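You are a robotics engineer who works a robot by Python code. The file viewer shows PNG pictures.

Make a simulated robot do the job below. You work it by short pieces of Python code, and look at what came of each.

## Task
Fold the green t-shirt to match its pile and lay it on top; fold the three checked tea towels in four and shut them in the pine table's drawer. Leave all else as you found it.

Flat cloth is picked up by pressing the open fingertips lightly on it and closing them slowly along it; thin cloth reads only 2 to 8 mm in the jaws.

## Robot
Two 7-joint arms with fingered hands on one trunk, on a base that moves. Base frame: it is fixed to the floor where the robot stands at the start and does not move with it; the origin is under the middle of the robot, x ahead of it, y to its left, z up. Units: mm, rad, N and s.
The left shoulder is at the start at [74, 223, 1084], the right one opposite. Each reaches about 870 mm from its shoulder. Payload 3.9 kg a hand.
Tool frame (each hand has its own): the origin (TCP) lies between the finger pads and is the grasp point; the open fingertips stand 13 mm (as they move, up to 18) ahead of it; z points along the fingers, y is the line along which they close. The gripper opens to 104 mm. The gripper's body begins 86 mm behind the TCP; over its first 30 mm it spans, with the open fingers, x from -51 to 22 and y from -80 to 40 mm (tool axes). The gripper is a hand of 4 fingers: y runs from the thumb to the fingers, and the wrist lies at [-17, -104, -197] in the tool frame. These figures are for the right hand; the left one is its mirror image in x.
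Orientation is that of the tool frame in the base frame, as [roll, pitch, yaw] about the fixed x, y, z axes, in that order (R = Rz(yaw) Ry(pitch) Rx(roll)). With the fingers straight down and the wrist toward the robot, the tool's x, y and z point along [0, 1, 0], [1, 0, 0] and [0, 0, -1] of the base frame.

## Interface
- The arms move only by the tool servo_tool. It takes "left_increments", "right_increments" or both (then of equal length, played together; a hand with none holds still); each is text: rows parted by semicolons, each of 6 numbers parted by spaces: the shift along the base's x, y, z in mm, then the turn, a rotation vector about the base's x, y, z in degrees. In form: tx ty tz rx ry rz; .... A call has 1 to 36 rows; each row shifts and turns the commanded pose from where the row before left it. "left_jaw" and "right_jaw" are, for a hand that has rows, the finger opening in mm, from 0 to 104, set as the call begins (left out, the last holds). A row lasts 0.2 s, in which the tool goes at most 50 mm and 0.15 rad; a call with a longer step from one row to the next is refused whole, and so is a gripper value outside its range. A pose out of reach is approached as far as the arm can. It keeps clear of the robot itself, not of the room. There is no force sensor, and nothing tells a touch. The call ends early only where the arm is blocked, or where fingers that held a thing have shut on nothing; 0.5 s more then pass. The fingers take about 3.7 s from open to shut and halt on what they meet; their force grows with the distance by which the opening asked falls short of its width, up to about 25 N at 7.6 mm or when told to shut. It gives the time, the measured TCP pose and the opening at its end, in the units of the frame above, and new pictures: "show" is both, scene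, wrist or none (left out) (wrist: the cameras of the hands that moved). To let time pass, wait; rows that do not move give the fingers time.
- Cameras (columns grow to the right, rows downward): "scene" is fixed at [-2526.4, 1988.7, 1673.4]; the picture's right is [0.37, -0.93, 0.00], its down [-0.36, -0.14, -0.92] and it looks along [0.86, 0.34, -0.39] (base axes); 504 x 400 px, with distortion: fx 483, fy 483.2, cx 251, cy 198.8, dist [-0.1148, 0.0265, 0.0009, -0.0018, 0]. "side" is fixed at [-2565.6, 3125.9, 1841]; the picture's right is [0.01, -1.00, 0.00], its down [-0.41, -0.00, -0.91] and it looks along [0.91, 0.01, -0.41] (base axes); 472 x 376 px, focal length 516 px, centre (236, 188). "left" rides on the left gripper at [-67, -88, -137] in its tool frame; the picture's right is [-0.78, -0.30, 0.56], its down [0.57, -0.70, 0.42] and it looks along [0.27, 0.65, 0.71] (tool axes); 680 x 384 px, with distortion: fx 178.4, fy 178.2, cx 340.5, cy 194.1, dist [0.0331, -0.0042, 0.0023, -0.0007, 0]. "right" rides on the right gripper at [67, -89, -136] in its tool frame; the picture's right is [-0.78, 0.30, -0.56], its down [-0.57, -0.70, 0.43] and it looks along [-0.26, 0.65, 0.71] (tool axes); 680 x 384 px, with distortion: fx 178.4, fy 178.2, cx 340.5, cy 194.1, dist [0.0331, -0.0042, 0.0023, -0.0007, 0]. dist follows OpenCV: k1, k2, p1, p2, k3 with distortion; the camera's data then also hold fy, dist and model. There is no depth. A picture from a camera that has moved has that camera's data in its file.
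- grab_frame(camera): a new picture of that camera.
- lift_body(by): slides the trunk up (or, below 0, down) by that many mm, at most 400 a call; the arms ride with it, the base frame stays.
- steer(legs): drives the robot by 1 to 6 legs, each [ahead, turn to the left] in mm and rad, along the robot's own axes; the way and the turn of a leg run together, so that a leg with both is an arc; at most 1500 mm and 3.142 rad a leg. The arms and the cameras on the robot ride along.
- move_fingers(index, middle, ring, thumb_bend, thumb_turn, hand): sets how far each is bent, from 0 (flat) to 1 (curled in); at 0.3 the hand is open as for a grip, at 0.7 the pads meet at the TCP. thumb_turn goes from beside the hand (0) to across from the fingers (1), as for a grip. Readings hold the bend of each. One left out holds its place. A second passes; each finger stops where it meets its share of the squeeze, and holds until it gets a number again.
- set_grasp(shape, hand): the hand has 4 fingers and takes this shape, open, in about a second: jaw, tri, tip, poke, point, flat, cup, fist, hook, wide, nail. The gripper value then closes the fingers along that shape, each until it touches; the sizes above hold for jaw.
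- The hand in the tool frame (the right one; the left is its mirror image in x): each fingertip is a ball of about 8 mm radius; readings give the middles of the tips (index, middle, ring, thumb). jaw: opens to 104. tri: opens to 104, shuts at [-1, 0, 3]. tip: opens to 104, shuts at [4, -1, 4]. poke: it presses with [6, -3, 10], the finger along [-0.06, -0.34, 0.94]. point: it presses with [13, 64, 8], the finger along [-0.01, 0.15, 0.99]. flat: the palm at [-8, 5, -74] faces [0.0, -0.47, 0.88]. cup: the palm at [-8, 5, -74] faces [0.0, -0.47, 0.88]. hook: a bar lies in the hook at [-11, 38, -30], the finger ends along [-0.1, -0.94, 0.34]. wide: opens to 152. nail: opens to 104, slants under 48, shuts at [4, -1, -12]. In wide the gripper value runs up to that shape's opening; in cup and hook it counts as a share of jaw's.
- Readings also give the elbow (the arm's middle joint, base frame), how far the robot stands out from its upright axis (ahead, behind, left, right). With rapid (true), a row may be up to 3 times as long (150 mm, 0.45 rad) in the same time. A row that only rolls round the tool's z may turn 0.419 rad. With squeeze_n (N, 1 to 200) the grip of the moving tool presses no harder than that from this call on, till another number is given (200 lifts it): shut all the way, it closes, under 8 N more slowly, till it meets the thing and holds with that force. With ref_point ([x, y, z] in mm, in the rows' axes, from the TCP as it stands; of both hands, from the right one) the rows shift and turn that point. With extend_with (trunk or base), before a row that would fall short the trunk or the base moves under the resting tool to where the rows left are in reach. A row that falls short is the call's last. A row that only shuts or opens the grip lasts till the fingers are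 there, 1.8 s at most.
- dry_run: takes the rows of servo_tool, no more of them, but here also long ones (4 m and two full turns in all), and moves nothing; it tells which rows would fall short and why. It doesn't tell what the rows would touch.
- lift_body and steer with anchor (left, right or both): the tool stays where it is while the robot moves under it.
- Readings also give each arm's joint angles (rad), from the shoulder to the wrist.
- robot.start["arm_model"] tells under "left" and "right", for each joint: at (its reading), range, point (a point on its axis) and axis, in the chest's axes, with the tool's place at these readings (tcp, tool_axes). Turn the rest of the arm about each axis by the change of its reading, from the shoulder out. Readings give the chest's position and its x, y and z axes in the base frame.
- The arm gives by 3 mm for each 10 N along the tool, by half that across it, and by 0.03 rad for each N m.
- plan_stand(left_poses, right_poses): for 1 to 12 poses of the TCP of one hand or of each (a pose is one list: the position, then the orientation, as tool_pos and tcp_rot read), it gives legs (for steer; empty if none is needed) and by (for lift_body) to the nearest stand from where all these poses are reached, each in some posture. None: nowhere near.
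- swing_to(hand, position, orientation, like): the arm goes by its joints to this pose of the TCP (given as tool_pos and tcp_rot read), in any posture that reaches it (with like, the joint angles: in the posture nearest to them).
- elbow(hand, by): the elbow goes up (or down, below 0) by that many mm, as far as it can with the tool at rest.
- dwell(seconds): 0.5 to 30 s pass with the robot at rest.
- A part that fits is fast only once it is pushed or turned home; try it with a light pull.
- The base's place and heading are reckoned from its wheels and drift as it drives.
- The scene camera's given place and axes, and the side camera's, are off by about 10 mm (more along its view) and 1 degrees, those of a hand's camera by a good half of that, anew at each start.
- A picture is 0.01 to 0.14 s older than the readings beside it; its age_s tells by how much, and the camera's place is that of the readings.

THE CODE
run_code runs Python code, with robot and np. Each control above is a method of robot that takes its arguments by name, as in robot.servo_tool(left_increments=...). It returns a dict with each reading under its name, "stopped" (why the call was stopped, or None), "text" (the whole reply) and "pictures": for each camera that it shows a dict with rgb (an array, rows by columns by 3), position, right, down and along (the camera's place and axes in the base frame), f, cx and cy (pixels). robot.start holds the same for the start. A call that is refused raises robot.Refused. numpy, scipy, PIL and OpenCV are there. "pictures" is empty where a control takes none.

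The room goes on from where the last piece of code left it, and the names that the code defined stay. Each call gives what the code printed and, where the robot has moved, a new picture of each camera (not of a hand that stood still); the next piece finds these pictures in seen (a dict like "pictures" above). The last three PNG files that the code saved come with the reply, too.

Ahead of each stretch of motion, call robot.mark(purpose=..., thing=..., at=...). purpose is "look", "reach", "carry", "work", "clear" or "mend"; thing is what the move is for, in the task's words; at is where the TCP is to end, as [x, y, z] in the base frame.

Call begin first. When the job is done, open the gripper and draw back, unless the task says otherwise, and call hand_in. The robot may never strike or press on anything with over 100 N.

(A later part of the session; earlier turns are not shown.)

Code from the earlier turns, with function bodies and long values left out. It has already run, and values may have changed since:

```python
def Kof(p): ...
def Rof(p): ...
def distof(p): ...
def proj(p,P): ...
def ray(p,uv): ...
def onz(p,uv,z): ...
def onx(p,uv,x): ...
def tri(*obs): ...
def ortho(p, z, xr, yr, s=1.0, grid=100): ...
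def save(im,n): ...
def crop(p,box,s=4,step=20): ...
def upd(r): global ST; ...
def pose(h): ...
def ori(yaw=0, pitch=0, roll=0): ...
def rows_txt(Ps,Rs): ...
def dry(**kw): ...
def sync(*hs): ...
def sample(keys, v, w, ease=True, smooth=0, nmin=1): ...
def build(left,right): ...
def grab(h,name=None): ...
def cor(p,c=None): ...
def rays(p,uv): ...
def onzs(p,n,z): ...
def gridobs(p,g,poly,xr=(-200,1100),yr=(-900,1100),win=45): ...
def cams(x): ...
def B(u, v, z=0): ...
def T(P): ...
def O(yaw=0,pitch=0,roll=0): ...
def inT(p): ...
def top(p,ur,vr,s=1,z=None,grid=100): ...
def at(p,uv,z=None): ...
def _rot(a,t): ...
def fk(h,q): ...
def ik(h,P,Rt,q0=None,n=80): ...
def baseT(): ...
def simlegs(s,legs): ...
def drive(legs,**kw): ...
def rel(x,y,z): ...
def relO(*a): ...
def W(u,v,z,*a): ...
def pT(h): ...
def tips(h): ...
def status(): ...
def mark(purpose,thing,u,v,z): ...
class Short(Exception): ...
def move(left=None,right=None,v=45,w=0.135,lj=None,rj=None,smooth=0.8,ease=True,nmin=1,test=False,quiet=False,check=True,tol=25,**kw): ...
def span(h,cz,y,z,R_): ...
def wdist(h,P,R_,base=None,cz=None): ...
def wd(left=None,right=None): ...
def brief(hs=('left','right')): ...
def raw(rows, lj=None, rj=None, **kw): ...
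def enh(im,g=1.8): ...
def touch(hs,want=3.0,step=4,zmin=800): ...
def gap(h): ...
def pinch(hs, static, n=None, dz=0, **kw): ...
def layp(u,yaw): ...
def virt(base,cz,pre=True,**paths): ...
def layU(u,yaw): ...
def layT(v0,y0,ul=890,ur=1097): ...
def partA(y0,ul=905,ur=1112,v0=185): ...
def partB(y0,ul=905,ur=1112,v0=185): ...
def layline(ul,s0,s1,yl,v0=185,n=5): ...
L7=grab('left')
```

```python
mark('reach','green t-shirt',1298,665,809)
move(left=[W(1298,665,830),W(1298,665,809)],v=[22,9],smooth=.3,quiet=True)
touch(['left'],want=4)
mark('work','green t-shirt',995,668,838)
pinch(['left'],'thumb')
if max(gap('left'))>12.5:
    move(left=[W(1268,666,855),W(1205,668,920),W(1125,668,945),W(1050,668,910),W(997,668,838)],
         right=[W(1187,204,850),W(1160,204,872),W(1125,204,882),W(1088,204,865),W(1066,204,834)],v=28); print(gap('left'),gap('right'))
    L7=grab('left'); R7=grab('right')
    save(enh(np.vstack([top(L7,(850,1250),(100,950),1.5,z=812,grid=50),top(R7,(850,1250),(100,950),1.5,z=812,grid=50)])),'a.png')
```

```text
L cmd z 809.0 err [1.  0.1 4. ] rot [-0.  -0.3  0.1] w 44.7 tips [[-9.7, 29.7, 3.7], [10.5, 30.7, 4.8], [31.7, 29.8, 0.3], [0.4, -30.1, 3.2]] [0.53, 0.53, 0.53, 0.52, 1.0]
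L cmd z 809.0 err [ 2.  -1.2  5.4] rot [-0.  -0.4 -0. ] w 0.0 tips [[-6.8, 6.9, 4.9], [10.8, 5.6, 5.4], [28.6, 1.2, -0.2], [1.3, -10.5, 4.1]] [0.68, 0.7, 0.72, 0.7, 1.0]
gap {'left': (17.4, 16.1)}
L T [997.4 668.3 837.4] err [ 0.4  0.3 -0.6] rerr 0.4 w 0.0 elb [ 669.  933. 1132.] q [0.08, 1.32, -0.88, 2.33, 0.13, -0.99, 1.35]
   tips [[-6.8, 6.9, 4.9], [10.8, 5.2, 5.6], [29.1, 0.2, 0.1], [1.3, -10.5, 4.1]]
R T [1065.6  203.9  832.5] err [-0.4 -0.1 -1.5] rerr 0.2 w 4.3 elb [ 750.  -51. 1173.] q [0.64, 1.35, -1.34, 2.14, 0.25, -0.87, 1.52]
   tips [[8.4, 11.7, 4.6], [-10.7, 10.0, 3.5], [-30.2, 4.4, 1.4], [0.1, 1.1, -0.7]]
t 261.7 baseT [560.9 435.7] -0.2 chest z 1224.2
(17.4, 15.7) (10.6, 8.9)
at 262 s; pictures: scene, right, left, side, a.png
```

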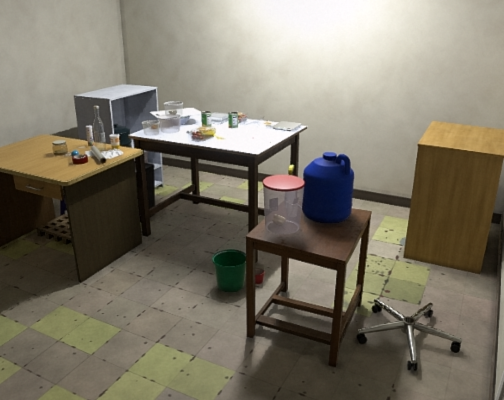

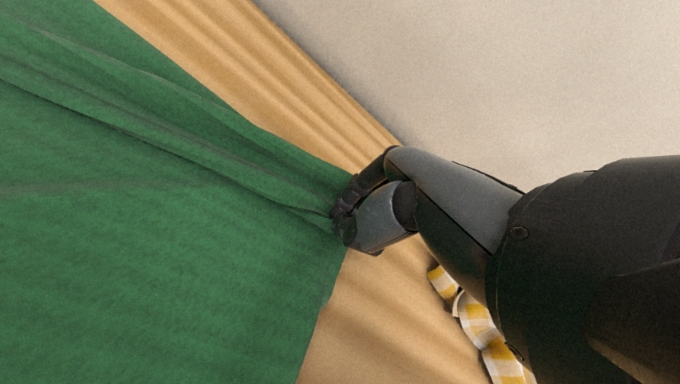

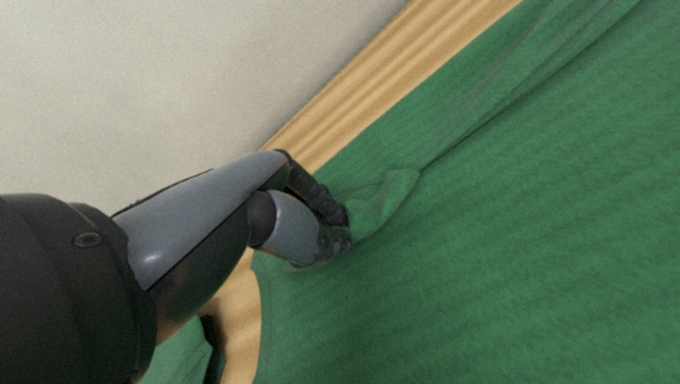

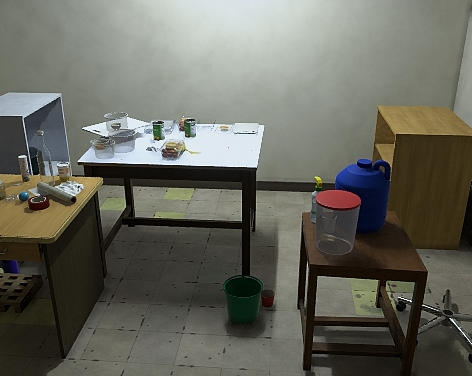

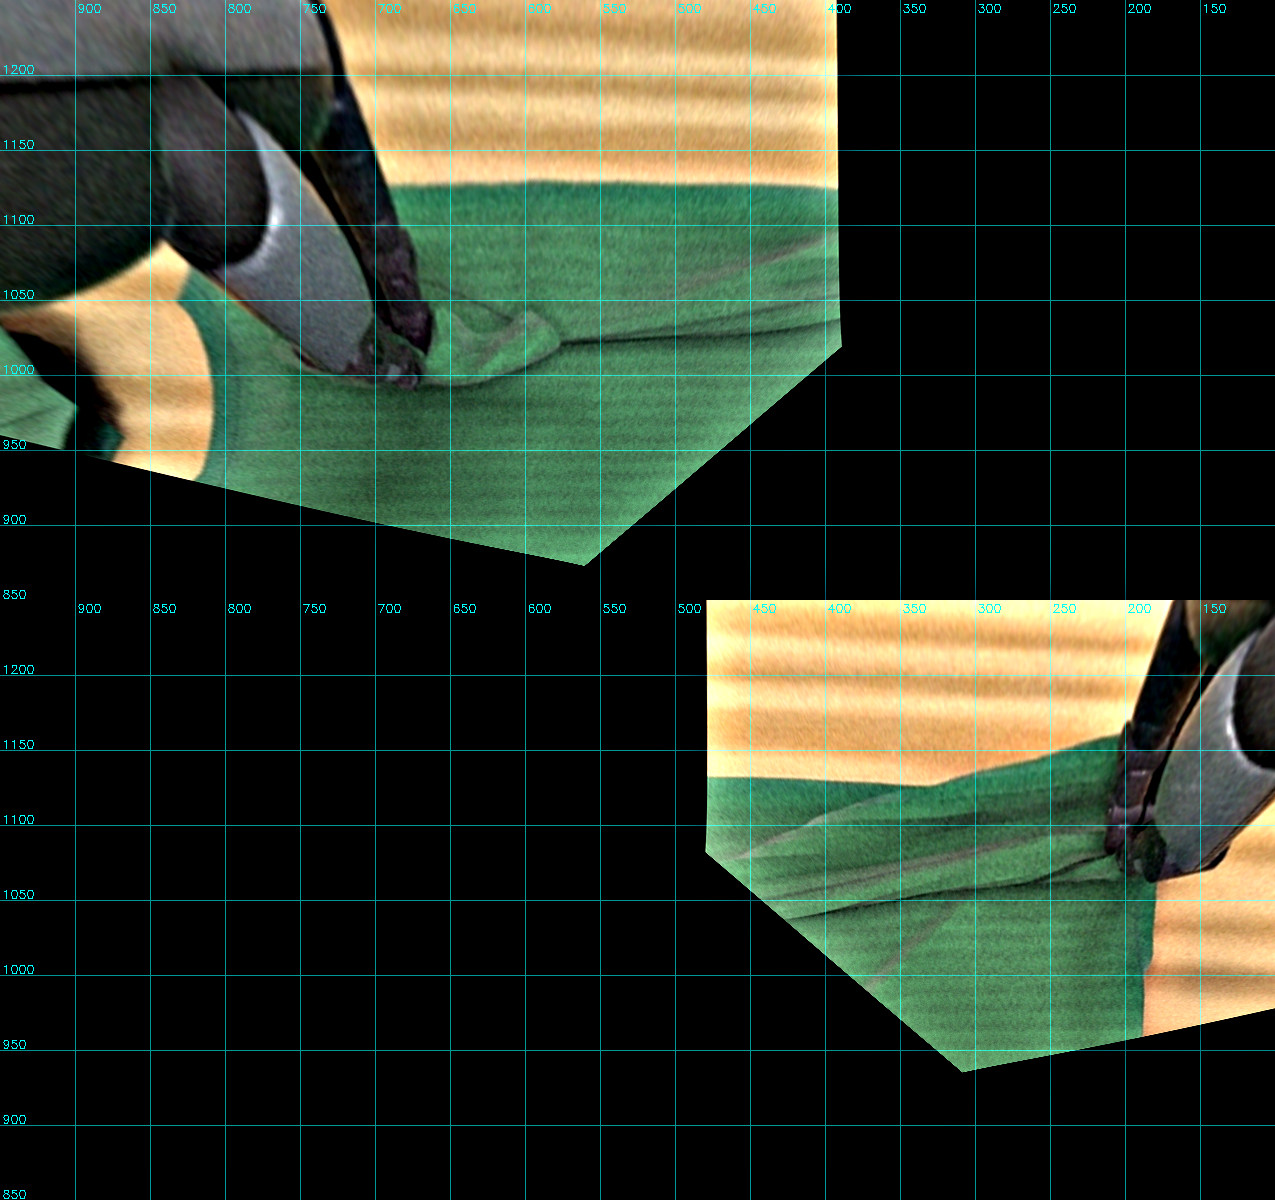

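```python
status()
pl=grab('left'); pr=grab('right')
save(enh(pl['rgb'],0.8),'a.png'); save(enh(pr['rgb'],0.8),'b.png')
import inspect
```

```text
L T [997.4 668.3 837.4] err [ 0.4  0.3 -0.6] rerr 0.4 w 0.0 elb [ 669.  933. 1132.] q [0.08, 1.32, -0.88, 2.33, 0.13, -0.99, 1.35]
   tips [[-6.8, 6.9, 4.9], [10.8, 5.2, 5.6], [29.1, 0.2, 0.1], [1.3, -10.5, 4.1]]
R T [1065.6  203.9  832.5] err [-0.4 -0.1 -1.5] rerr 0.2 w 4.3 elb [ 750.  -51. 1173.] q [0.64, 1.35, -1.34, 2.14, 0.25, -0.87, 1.52]
   tips [[8.4, 11.7, 4.6], [-10.7, 10.0, 3.5], [-30.2, 4.4, 1.4], [0.1, 1.1, -0.7]]
t 261.7 baseT [560.9 435.7] -0.2 chest z 1224.2
at 262 s; pictures: a.png, b.png
```

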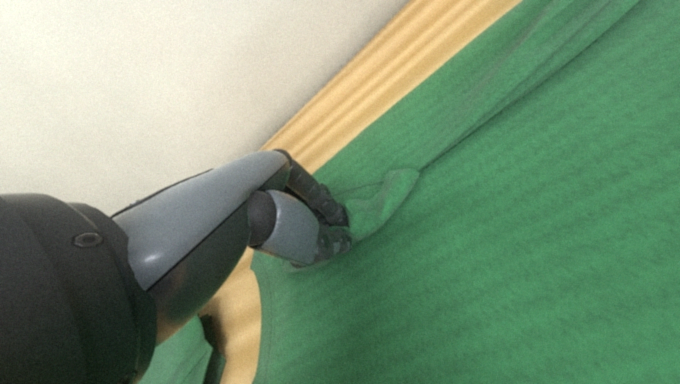

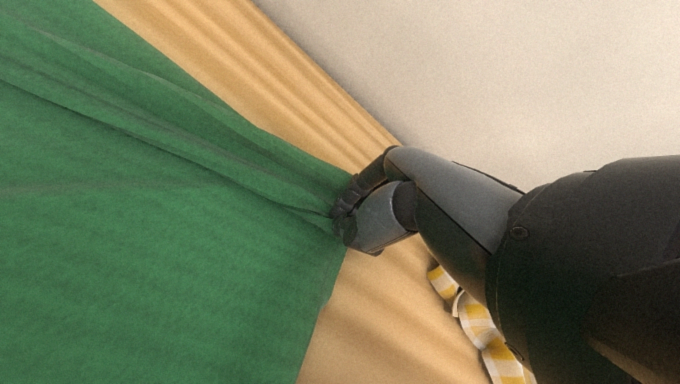

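```python
save(top(pl,(650,1350),(100,1000),1,grid=50),'a.png'); save(top(pr,(650,1350),(100,1000),1,grid=50),'b.png')
save(crop(pr,(230,100,430,320),4),'c.png')
```

```text
at 262 s; pictures: a.png, b.png, c.png
```

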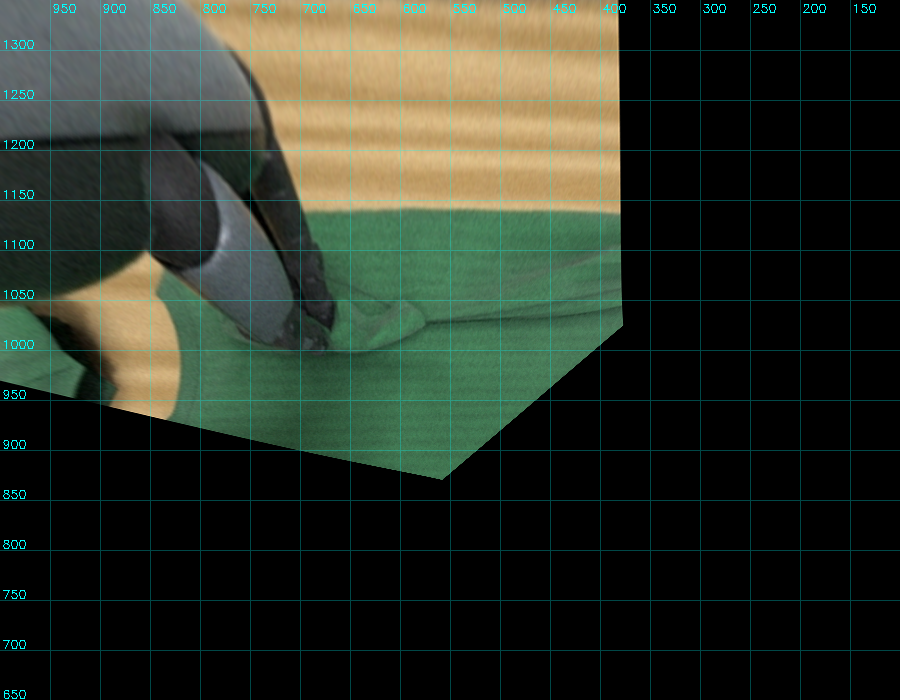

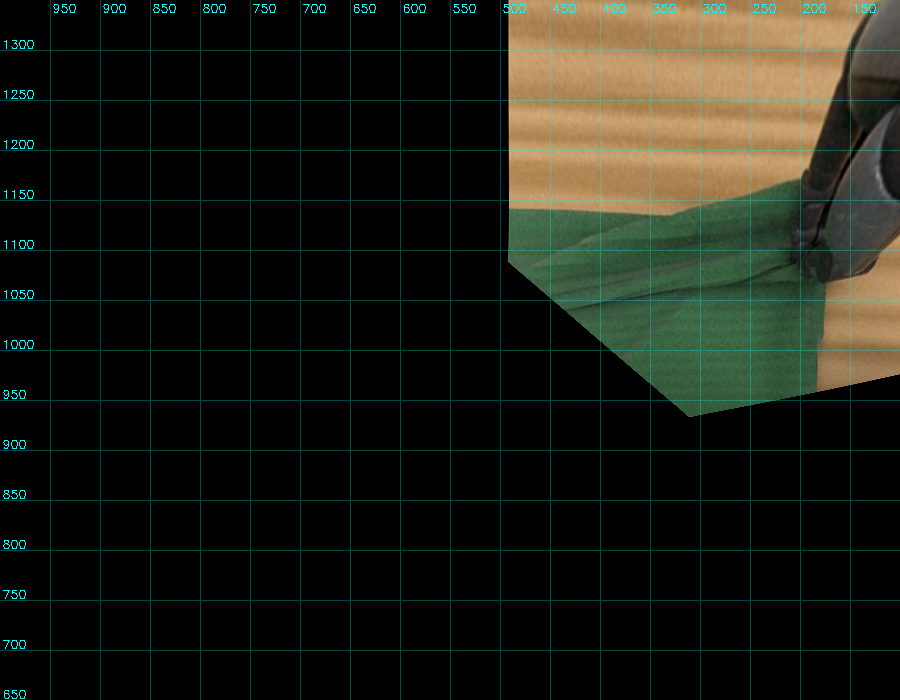

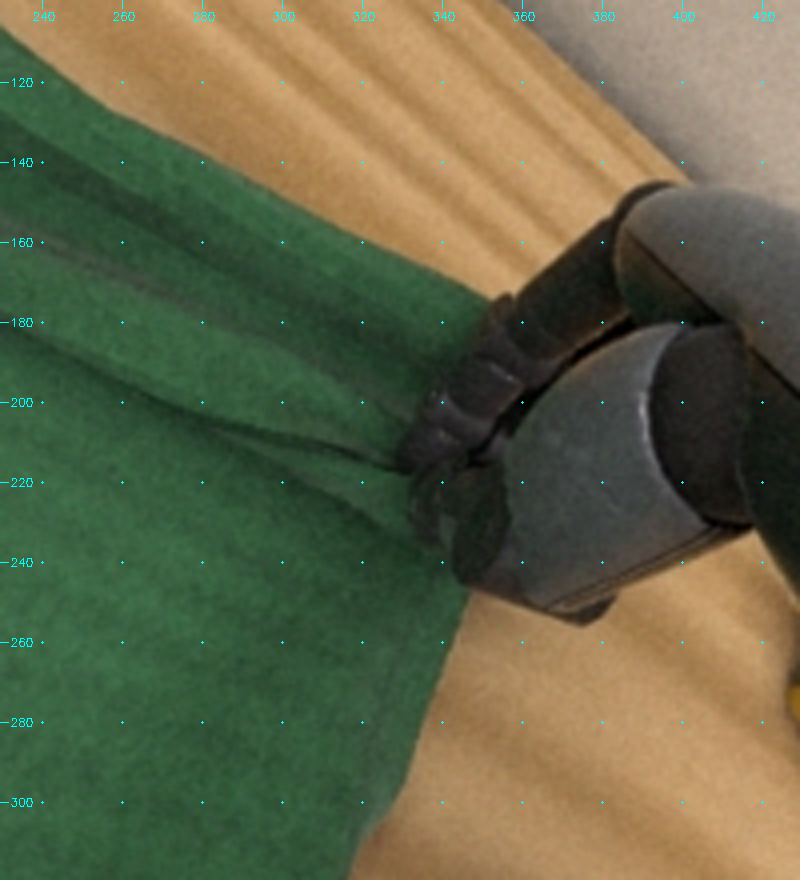

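```python
mark('work','green t-shirt',1020,200,833)
move(right=[W(1042,202,836),W(1020,200,833)],v=16)
pr=grab('right')
save(top(pr,(850,1300),(100,600),1.6,z=812,grid=50),'a.png'); save(crop(pr,(200,80,440,340),3),'c.png')
```

```text
L T [997.7 668.3 837.3] err [ 0.7  0.3 -0.7] rerr 0.4 w 0.0 elb [ 669.  933. 1132.] q [0.09, 1.32, -0.88, 2.33, 0.14, -0.99, 1.35]
   tips [[-6.8, 6.9, 4.9], [10.8, 5.2, 5.6], [29.1, 0.2, 0.1], [1.3, -10.5, 4.1]]
R T [1020.1  199.3  831.4] err [ 0.1 -0.7 -1.6] rerr 0.3 w 4.3 elb [ 724.  -62. 1185.] q [0.54, 1.44, -1.34, 2.26, 0.14, -0.88, 1.59]
   tips [[7.9, 12.5, 4.4], [-10.7, 10.0, 3.5], [-30.2, 4.4, 1.4], [1.0, 2.5, -1.3]]
t 263.4 baseT [560.9 435.7] -0.2 chest z 1224.2
at 263 s; pictures: scene, right, side, a.png, c.png
```

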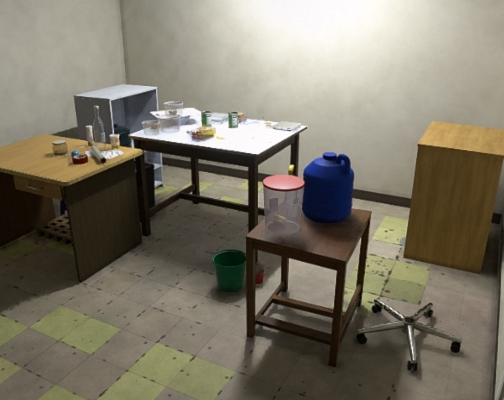

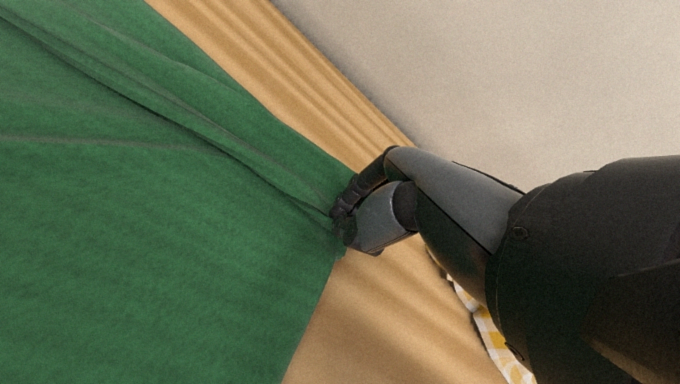

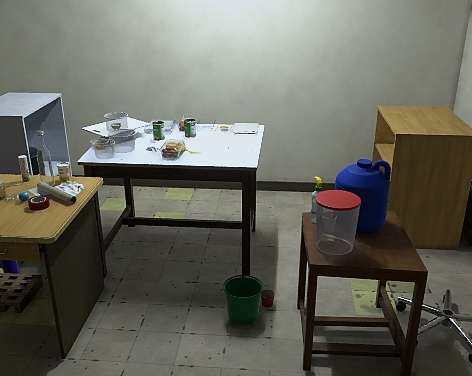

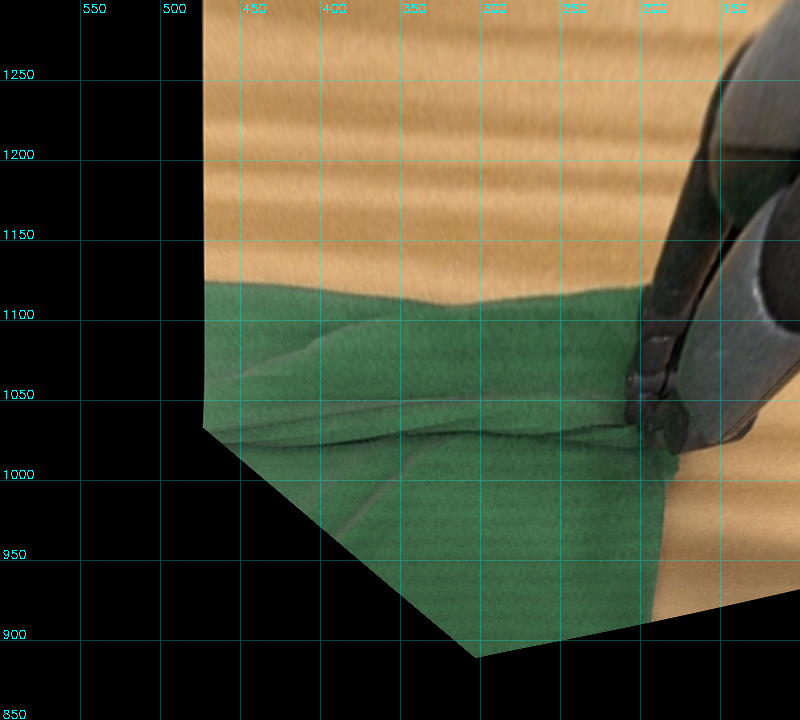

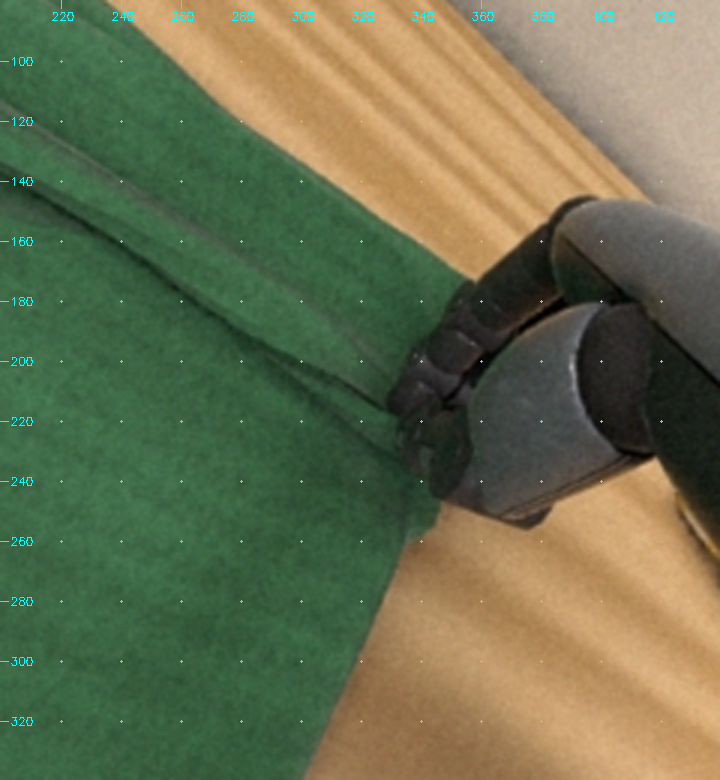

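```python
mark('clear','green t-shirt',1010,230,950)
raw({'left':[(0,0,0)]*4+[(-2,0,1)]*3,'right':[(0,0,0)]*4+[(-2,0,1)]*3},lj=44,rj=44)
move(left=[W(985,668,870),W(1010,660,960)],right=[W(1010,200,870),W(1020,230,960)],v=35)
pl=grab('left'); pr=grab('right')
save(top(pl,(650,1300),(100,1000),1.2,z=812,grid=50),'a.png'); save(top(pr,(650,1300),(100,1000),1.2,z=812,grid=50),'b.png')
```

```text
L T [1010.3  660.5  959.9] err [ 0.3  0.5 -0.1] rerr 0.1 w 44.4 elb [ 647.  868. 1021.] q [-0.06, 0.84, -0.32, 2.51, 0.35, -1.51, 0.8]
   tips [[-9.1, 29.9, 4.2], [10.3, 30.3, 3.8], [32.0, 29.8, 0.4], [-0.4, -30.6, 3.3]]
R T [1019.7  229.8  958.2] err [-0.3 -0.2 -1.8] rerr 0.2 w 44.1 elb [ 688.  -50. 1113.] q [0.14, 1.21, -0.54, 2.51, 0.47, -1.34, 1.14]
   tips [[9.5, 29.1, 3.5], [-11.2, 29.8, 3.2], [-32.2, 29.6, 0.1], [0.9, -32.4, 3.2]]
t 268.1 baseT [560.9 435.7] -0.2 chest z 1223.6
at 268 s; pictures: scene, right, left, side, a.png, b.png
```

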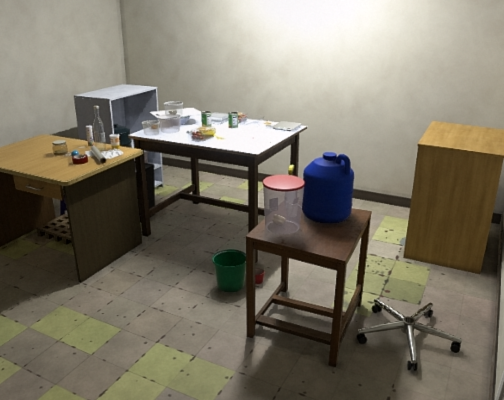

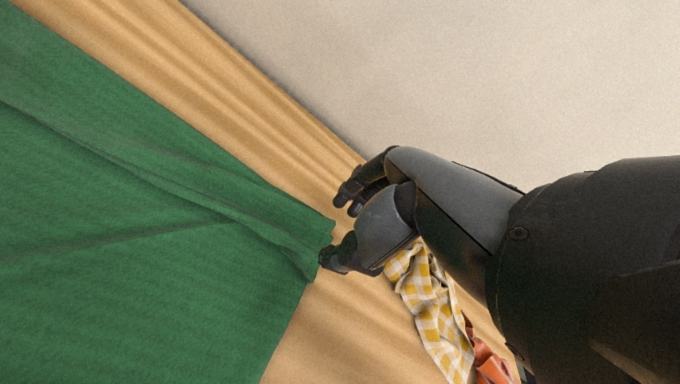

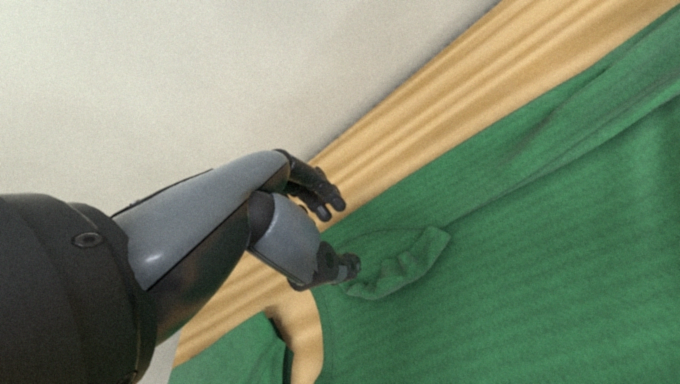

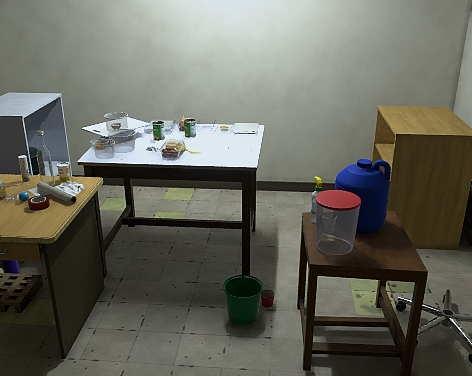

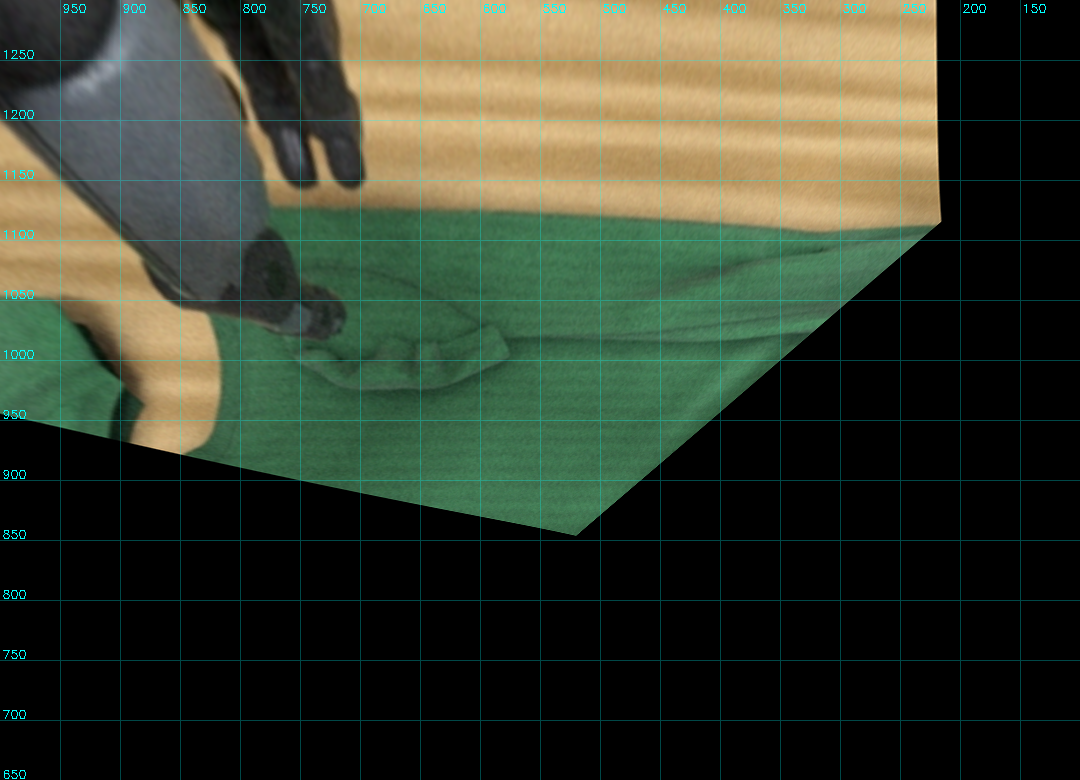

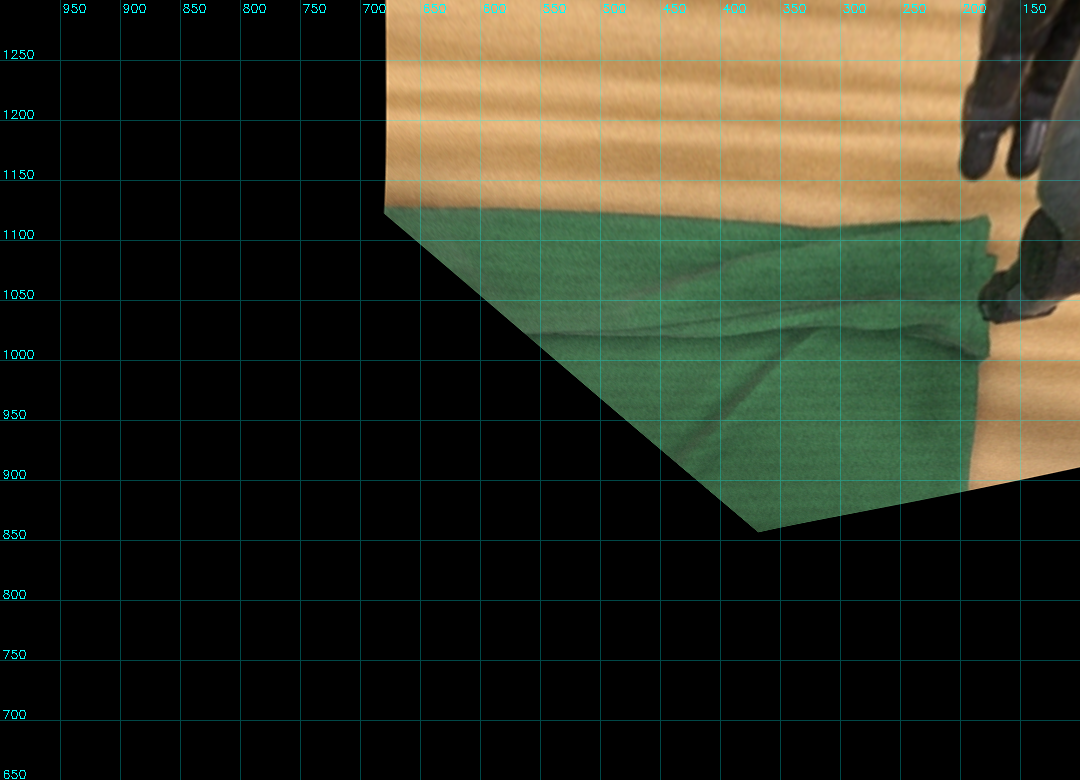

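```python
L=[W(1030,655,880,0,-10,0),W(1022,655,828),W(1000,655,826),W(915,655,826),W(895,655,835),W(900,650,900,0,0,0)]
ok=move(left=L,v=[40,25,14,14,16,35],test=True)
print(ok)
for ch in (1260,1318):
    print(virt((300,450,0),ch,left=[W(700,700,900,0,0,0),W(640,700,820)],right=[W(760,200,900,0,0,0),W(760,200,820)]))
```

```text
17 rows: left hand would fall short: row 15, 16, 17 (row 15: the arm would meet the robot's body; short by 6.0 mm and 0.017 rad; the last pose is in reach with the trunk moved by 50.0 mm; with extend_with the robot looks for a place from which the rows are in reach)
False
every row is in reach
every row is in reach
at 268 s; pictures: scene, side
```

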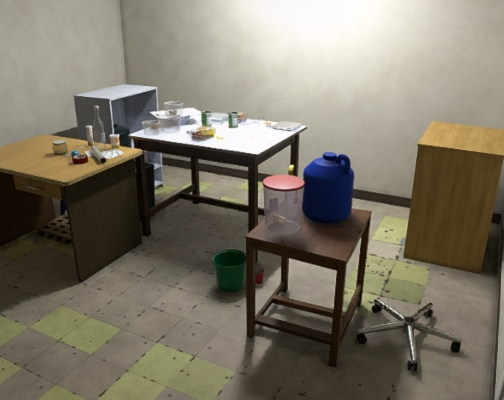

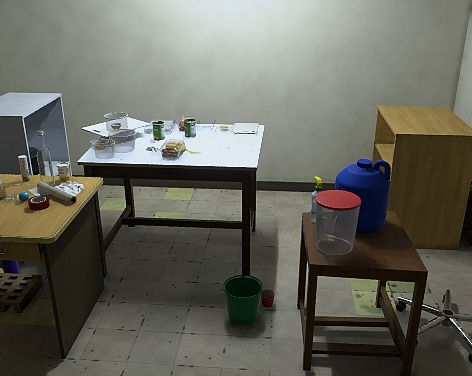

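```python
L=[W(1030,655,880,0,-10,0),W(1022,655,828),W(1000,655,826),W(915,655,826),W(905,655,836),W(950,655,900,0,-8,0)]
if move(left=L,v=[40,25,14,14,16,35],test=True):
    mark('work','green t-shirt',905,655,830)
    move(left=L,v=[40,25,14,14,16,35],lj=60)
pl=grab('left')
save(top(pl,(650,1300),(100,1000),1.2,z=812,grid=50),'a.png')
```

```text
17 rows: every row is in reach
L T [950.1 655.  898.9] err [ 0.1  0.  -1.1] rerr 0.4 w 57.7 elb [580. 795. 972.] q [-0.27, 0.52, -0.34, 2.51, 0.15, -1.59, 0.55]
   tips [[-9.9, 37.8, 4.4], [10.8, 37.6, 4.2], [33.5, 38.8, 0.4], [0.2, -38.2, 2.7]]
R T [1019.6  230.   958.2] err [-0.4 -0.  -1.8] rerr 0.2 w 44.1 elb [ 688.  -50. 1114.] q [0.14, 1.22, -0.54, 2.51, 0.47, -1.34, 1.14]
   tips [[9.5, 29.1, 3.5], [-11.2, 29.8, 3.2], [-32.2, 29.6, 0.1], [0.9, -32.4, 3.2]]
t 272.1 baseT [560.9 435.7] -0.2 chest z 1223.6
at 272 s; pictures: scene, left, side, a.png
```

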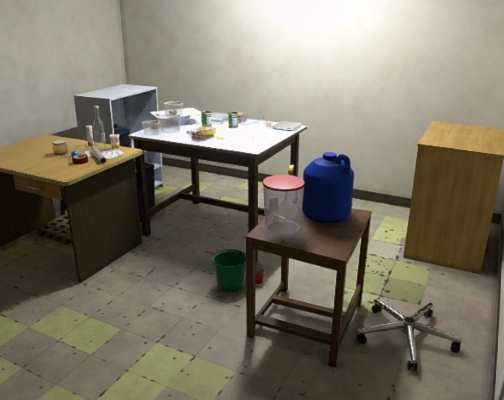

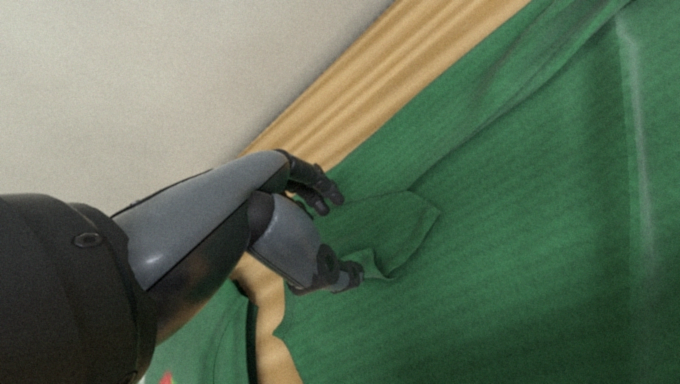

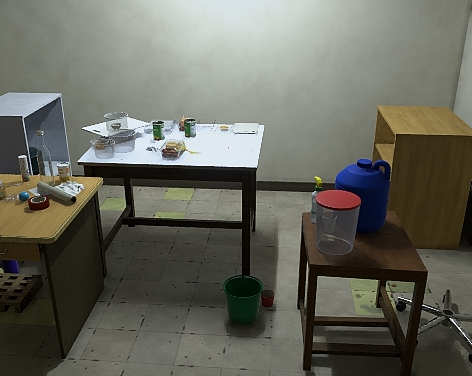

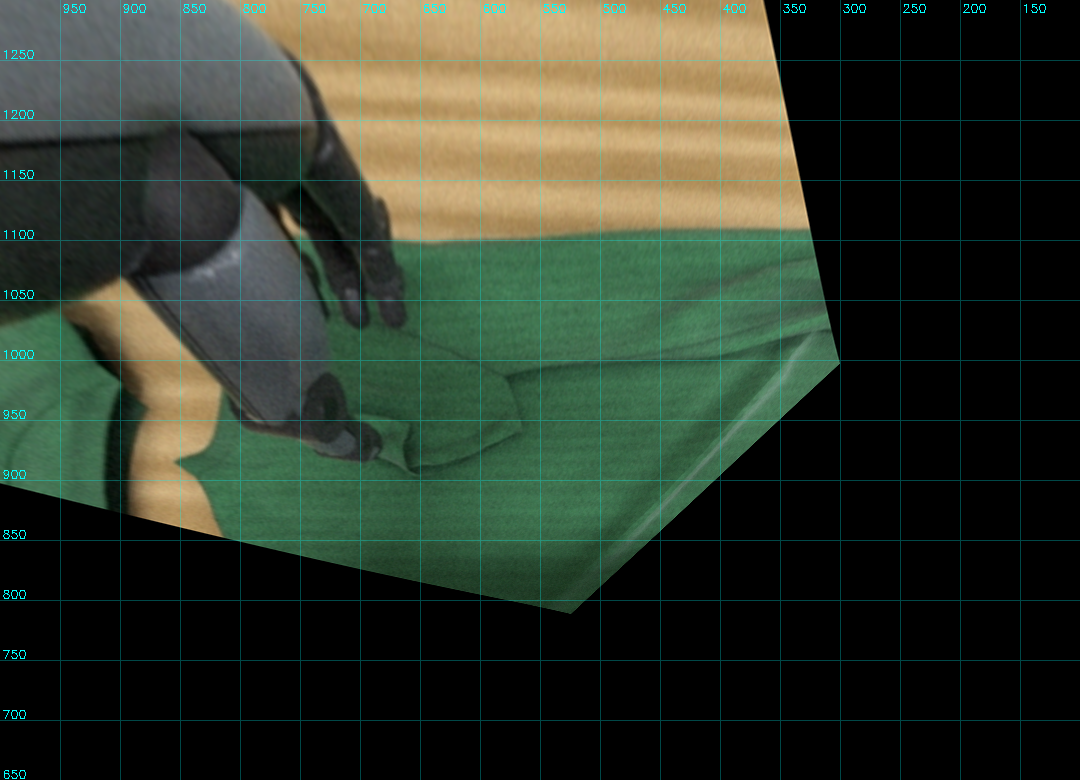

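```python
mark('reach','green t-shirt',695,655,995)
upd(robot.lift_body(by=94)); sync()
drive([(-250,0)])
status()
pl=grab('left'); pr=grab('right')
save(top(pl,(550,1250),(50,1000),1.1,z=808,grid=50),'a.png'); save(top(pr,(550,1250),(50,1000),1.1,z=808,grid=50),'b.png')
```

```text
steer None baseT [310.6 437. ] -0.4984057575306288 out [520.0, 240.0, 430.0, 560.0]
L T [701.4 655.1 993.1] err [0. 0. 0.] rerr 0.0 w 57.7 elb [ 331.  797. 1066.] q [-0.27, 0.53, -0.34, 2.51, 0.15, -1.59, 0.55]
   tips [[-9.9, 37.8, 4.4], [10.8, 37.6, 4.2], [33.5, 38.8, 0.4], [0.2, -38.2, 2.7]]
R T [ 769.4  229.7 1052. ] err [0. 0. 0.] rerr 0.0 w 44.1 elb [ 435.  -49. 1207.] q [0.14, 1.21, -0.54, 2.51, 0.47, -1.34, 1.14]
   tips [[9.5, 29.1, 3.5], [-11.2, 29.8, 3.2], [-32.2, 29.6, 0.1], [0.9, -32.4, 3.2]]
t 276.2 baseT [310.6 437. ] -0.5 chest z 1317.1
at 276 s; pictures: scene, right, left, side, a.png, b.png
```

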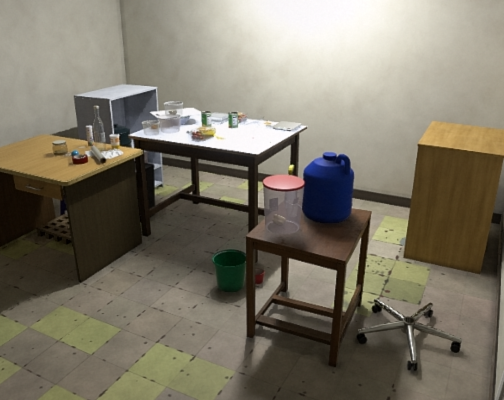

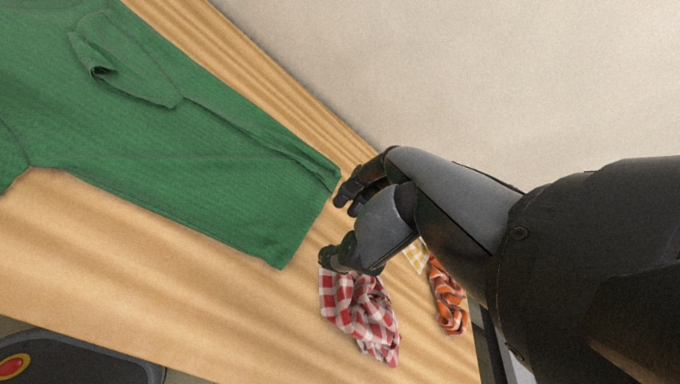

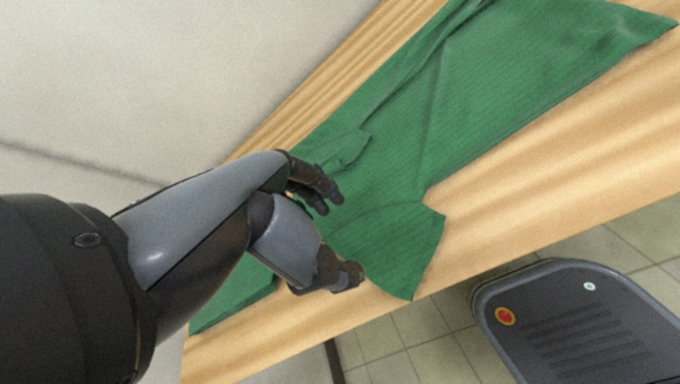

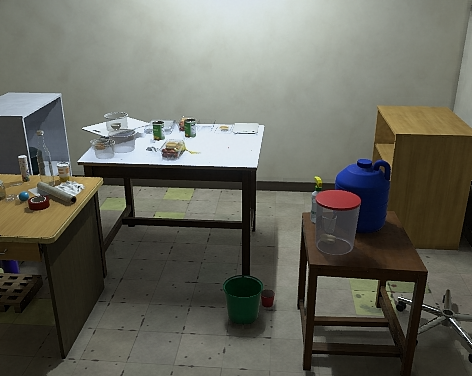

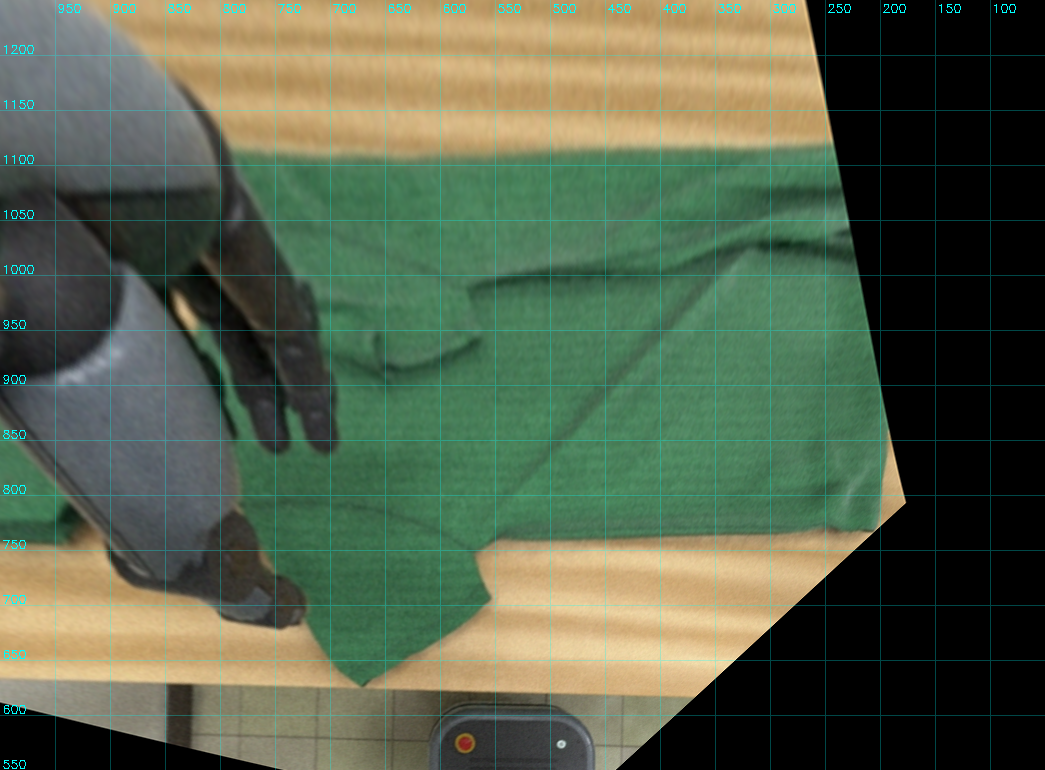

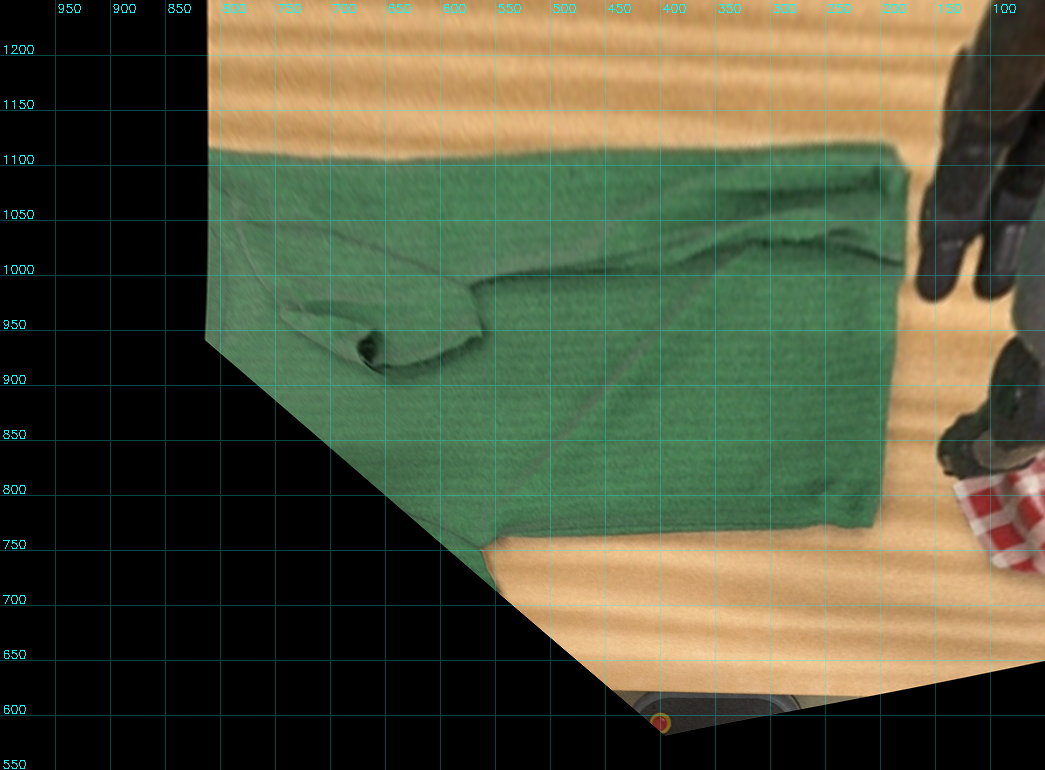

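```python
mark('reach','green t-shirt',800,228,818)
move(left=[W(685,660,900,0,0,0),W(682,660,870)],right=[W(795,228,920,0,0,0),W(800,228,870)],v=40,lj=44,rj=44)
pl=grab('left'); pr=grab('right')
save(top(pl,(580,900),(480,860),2.4,z=807,grid=50),'a.png'); save(top(pr,(680,980),(100,480),2.4,z=807,grid=50),'b.png'); save(crop(pr,(200,170,420,384),4),'c.png')
```

```text
L T [681.4 659.6 870.1] err [-0.6 -0.4  0.1] rerr 0.3 w 43.8 elb [ 246.  779. 1087.] q [-0.56, 0.49, -0.44, 2.26, -0.15, -0.97, 0.59]
   tips [[-10.3, 30.5, 3.5], [10.8, 29.6, 4.1], [32.0, 30.2, 0.1], [-0.1, -31.1, 2.7]]
R T [799.2 228.4 869.8] err [-0.8  0.4 -0.2] rerr 0.2 w 44.1 elb [ 430.   -5. 1132.] q [0.11, 0.94, -0.83, 2.01, 0.09, -0.99, 1.13]
   tips [[9.5, 29.1, 3.5], [-11.2, 29.8, 3.2], [-32.2, 29.6, 0.1], [0.9, -32.4, 3.2]]
t 278.1 baseT [310.6 437. ] -0.6 chest z 1316.8
at 278 s; pictures: scene, right, left, side, a.png, b.png, c.png
```

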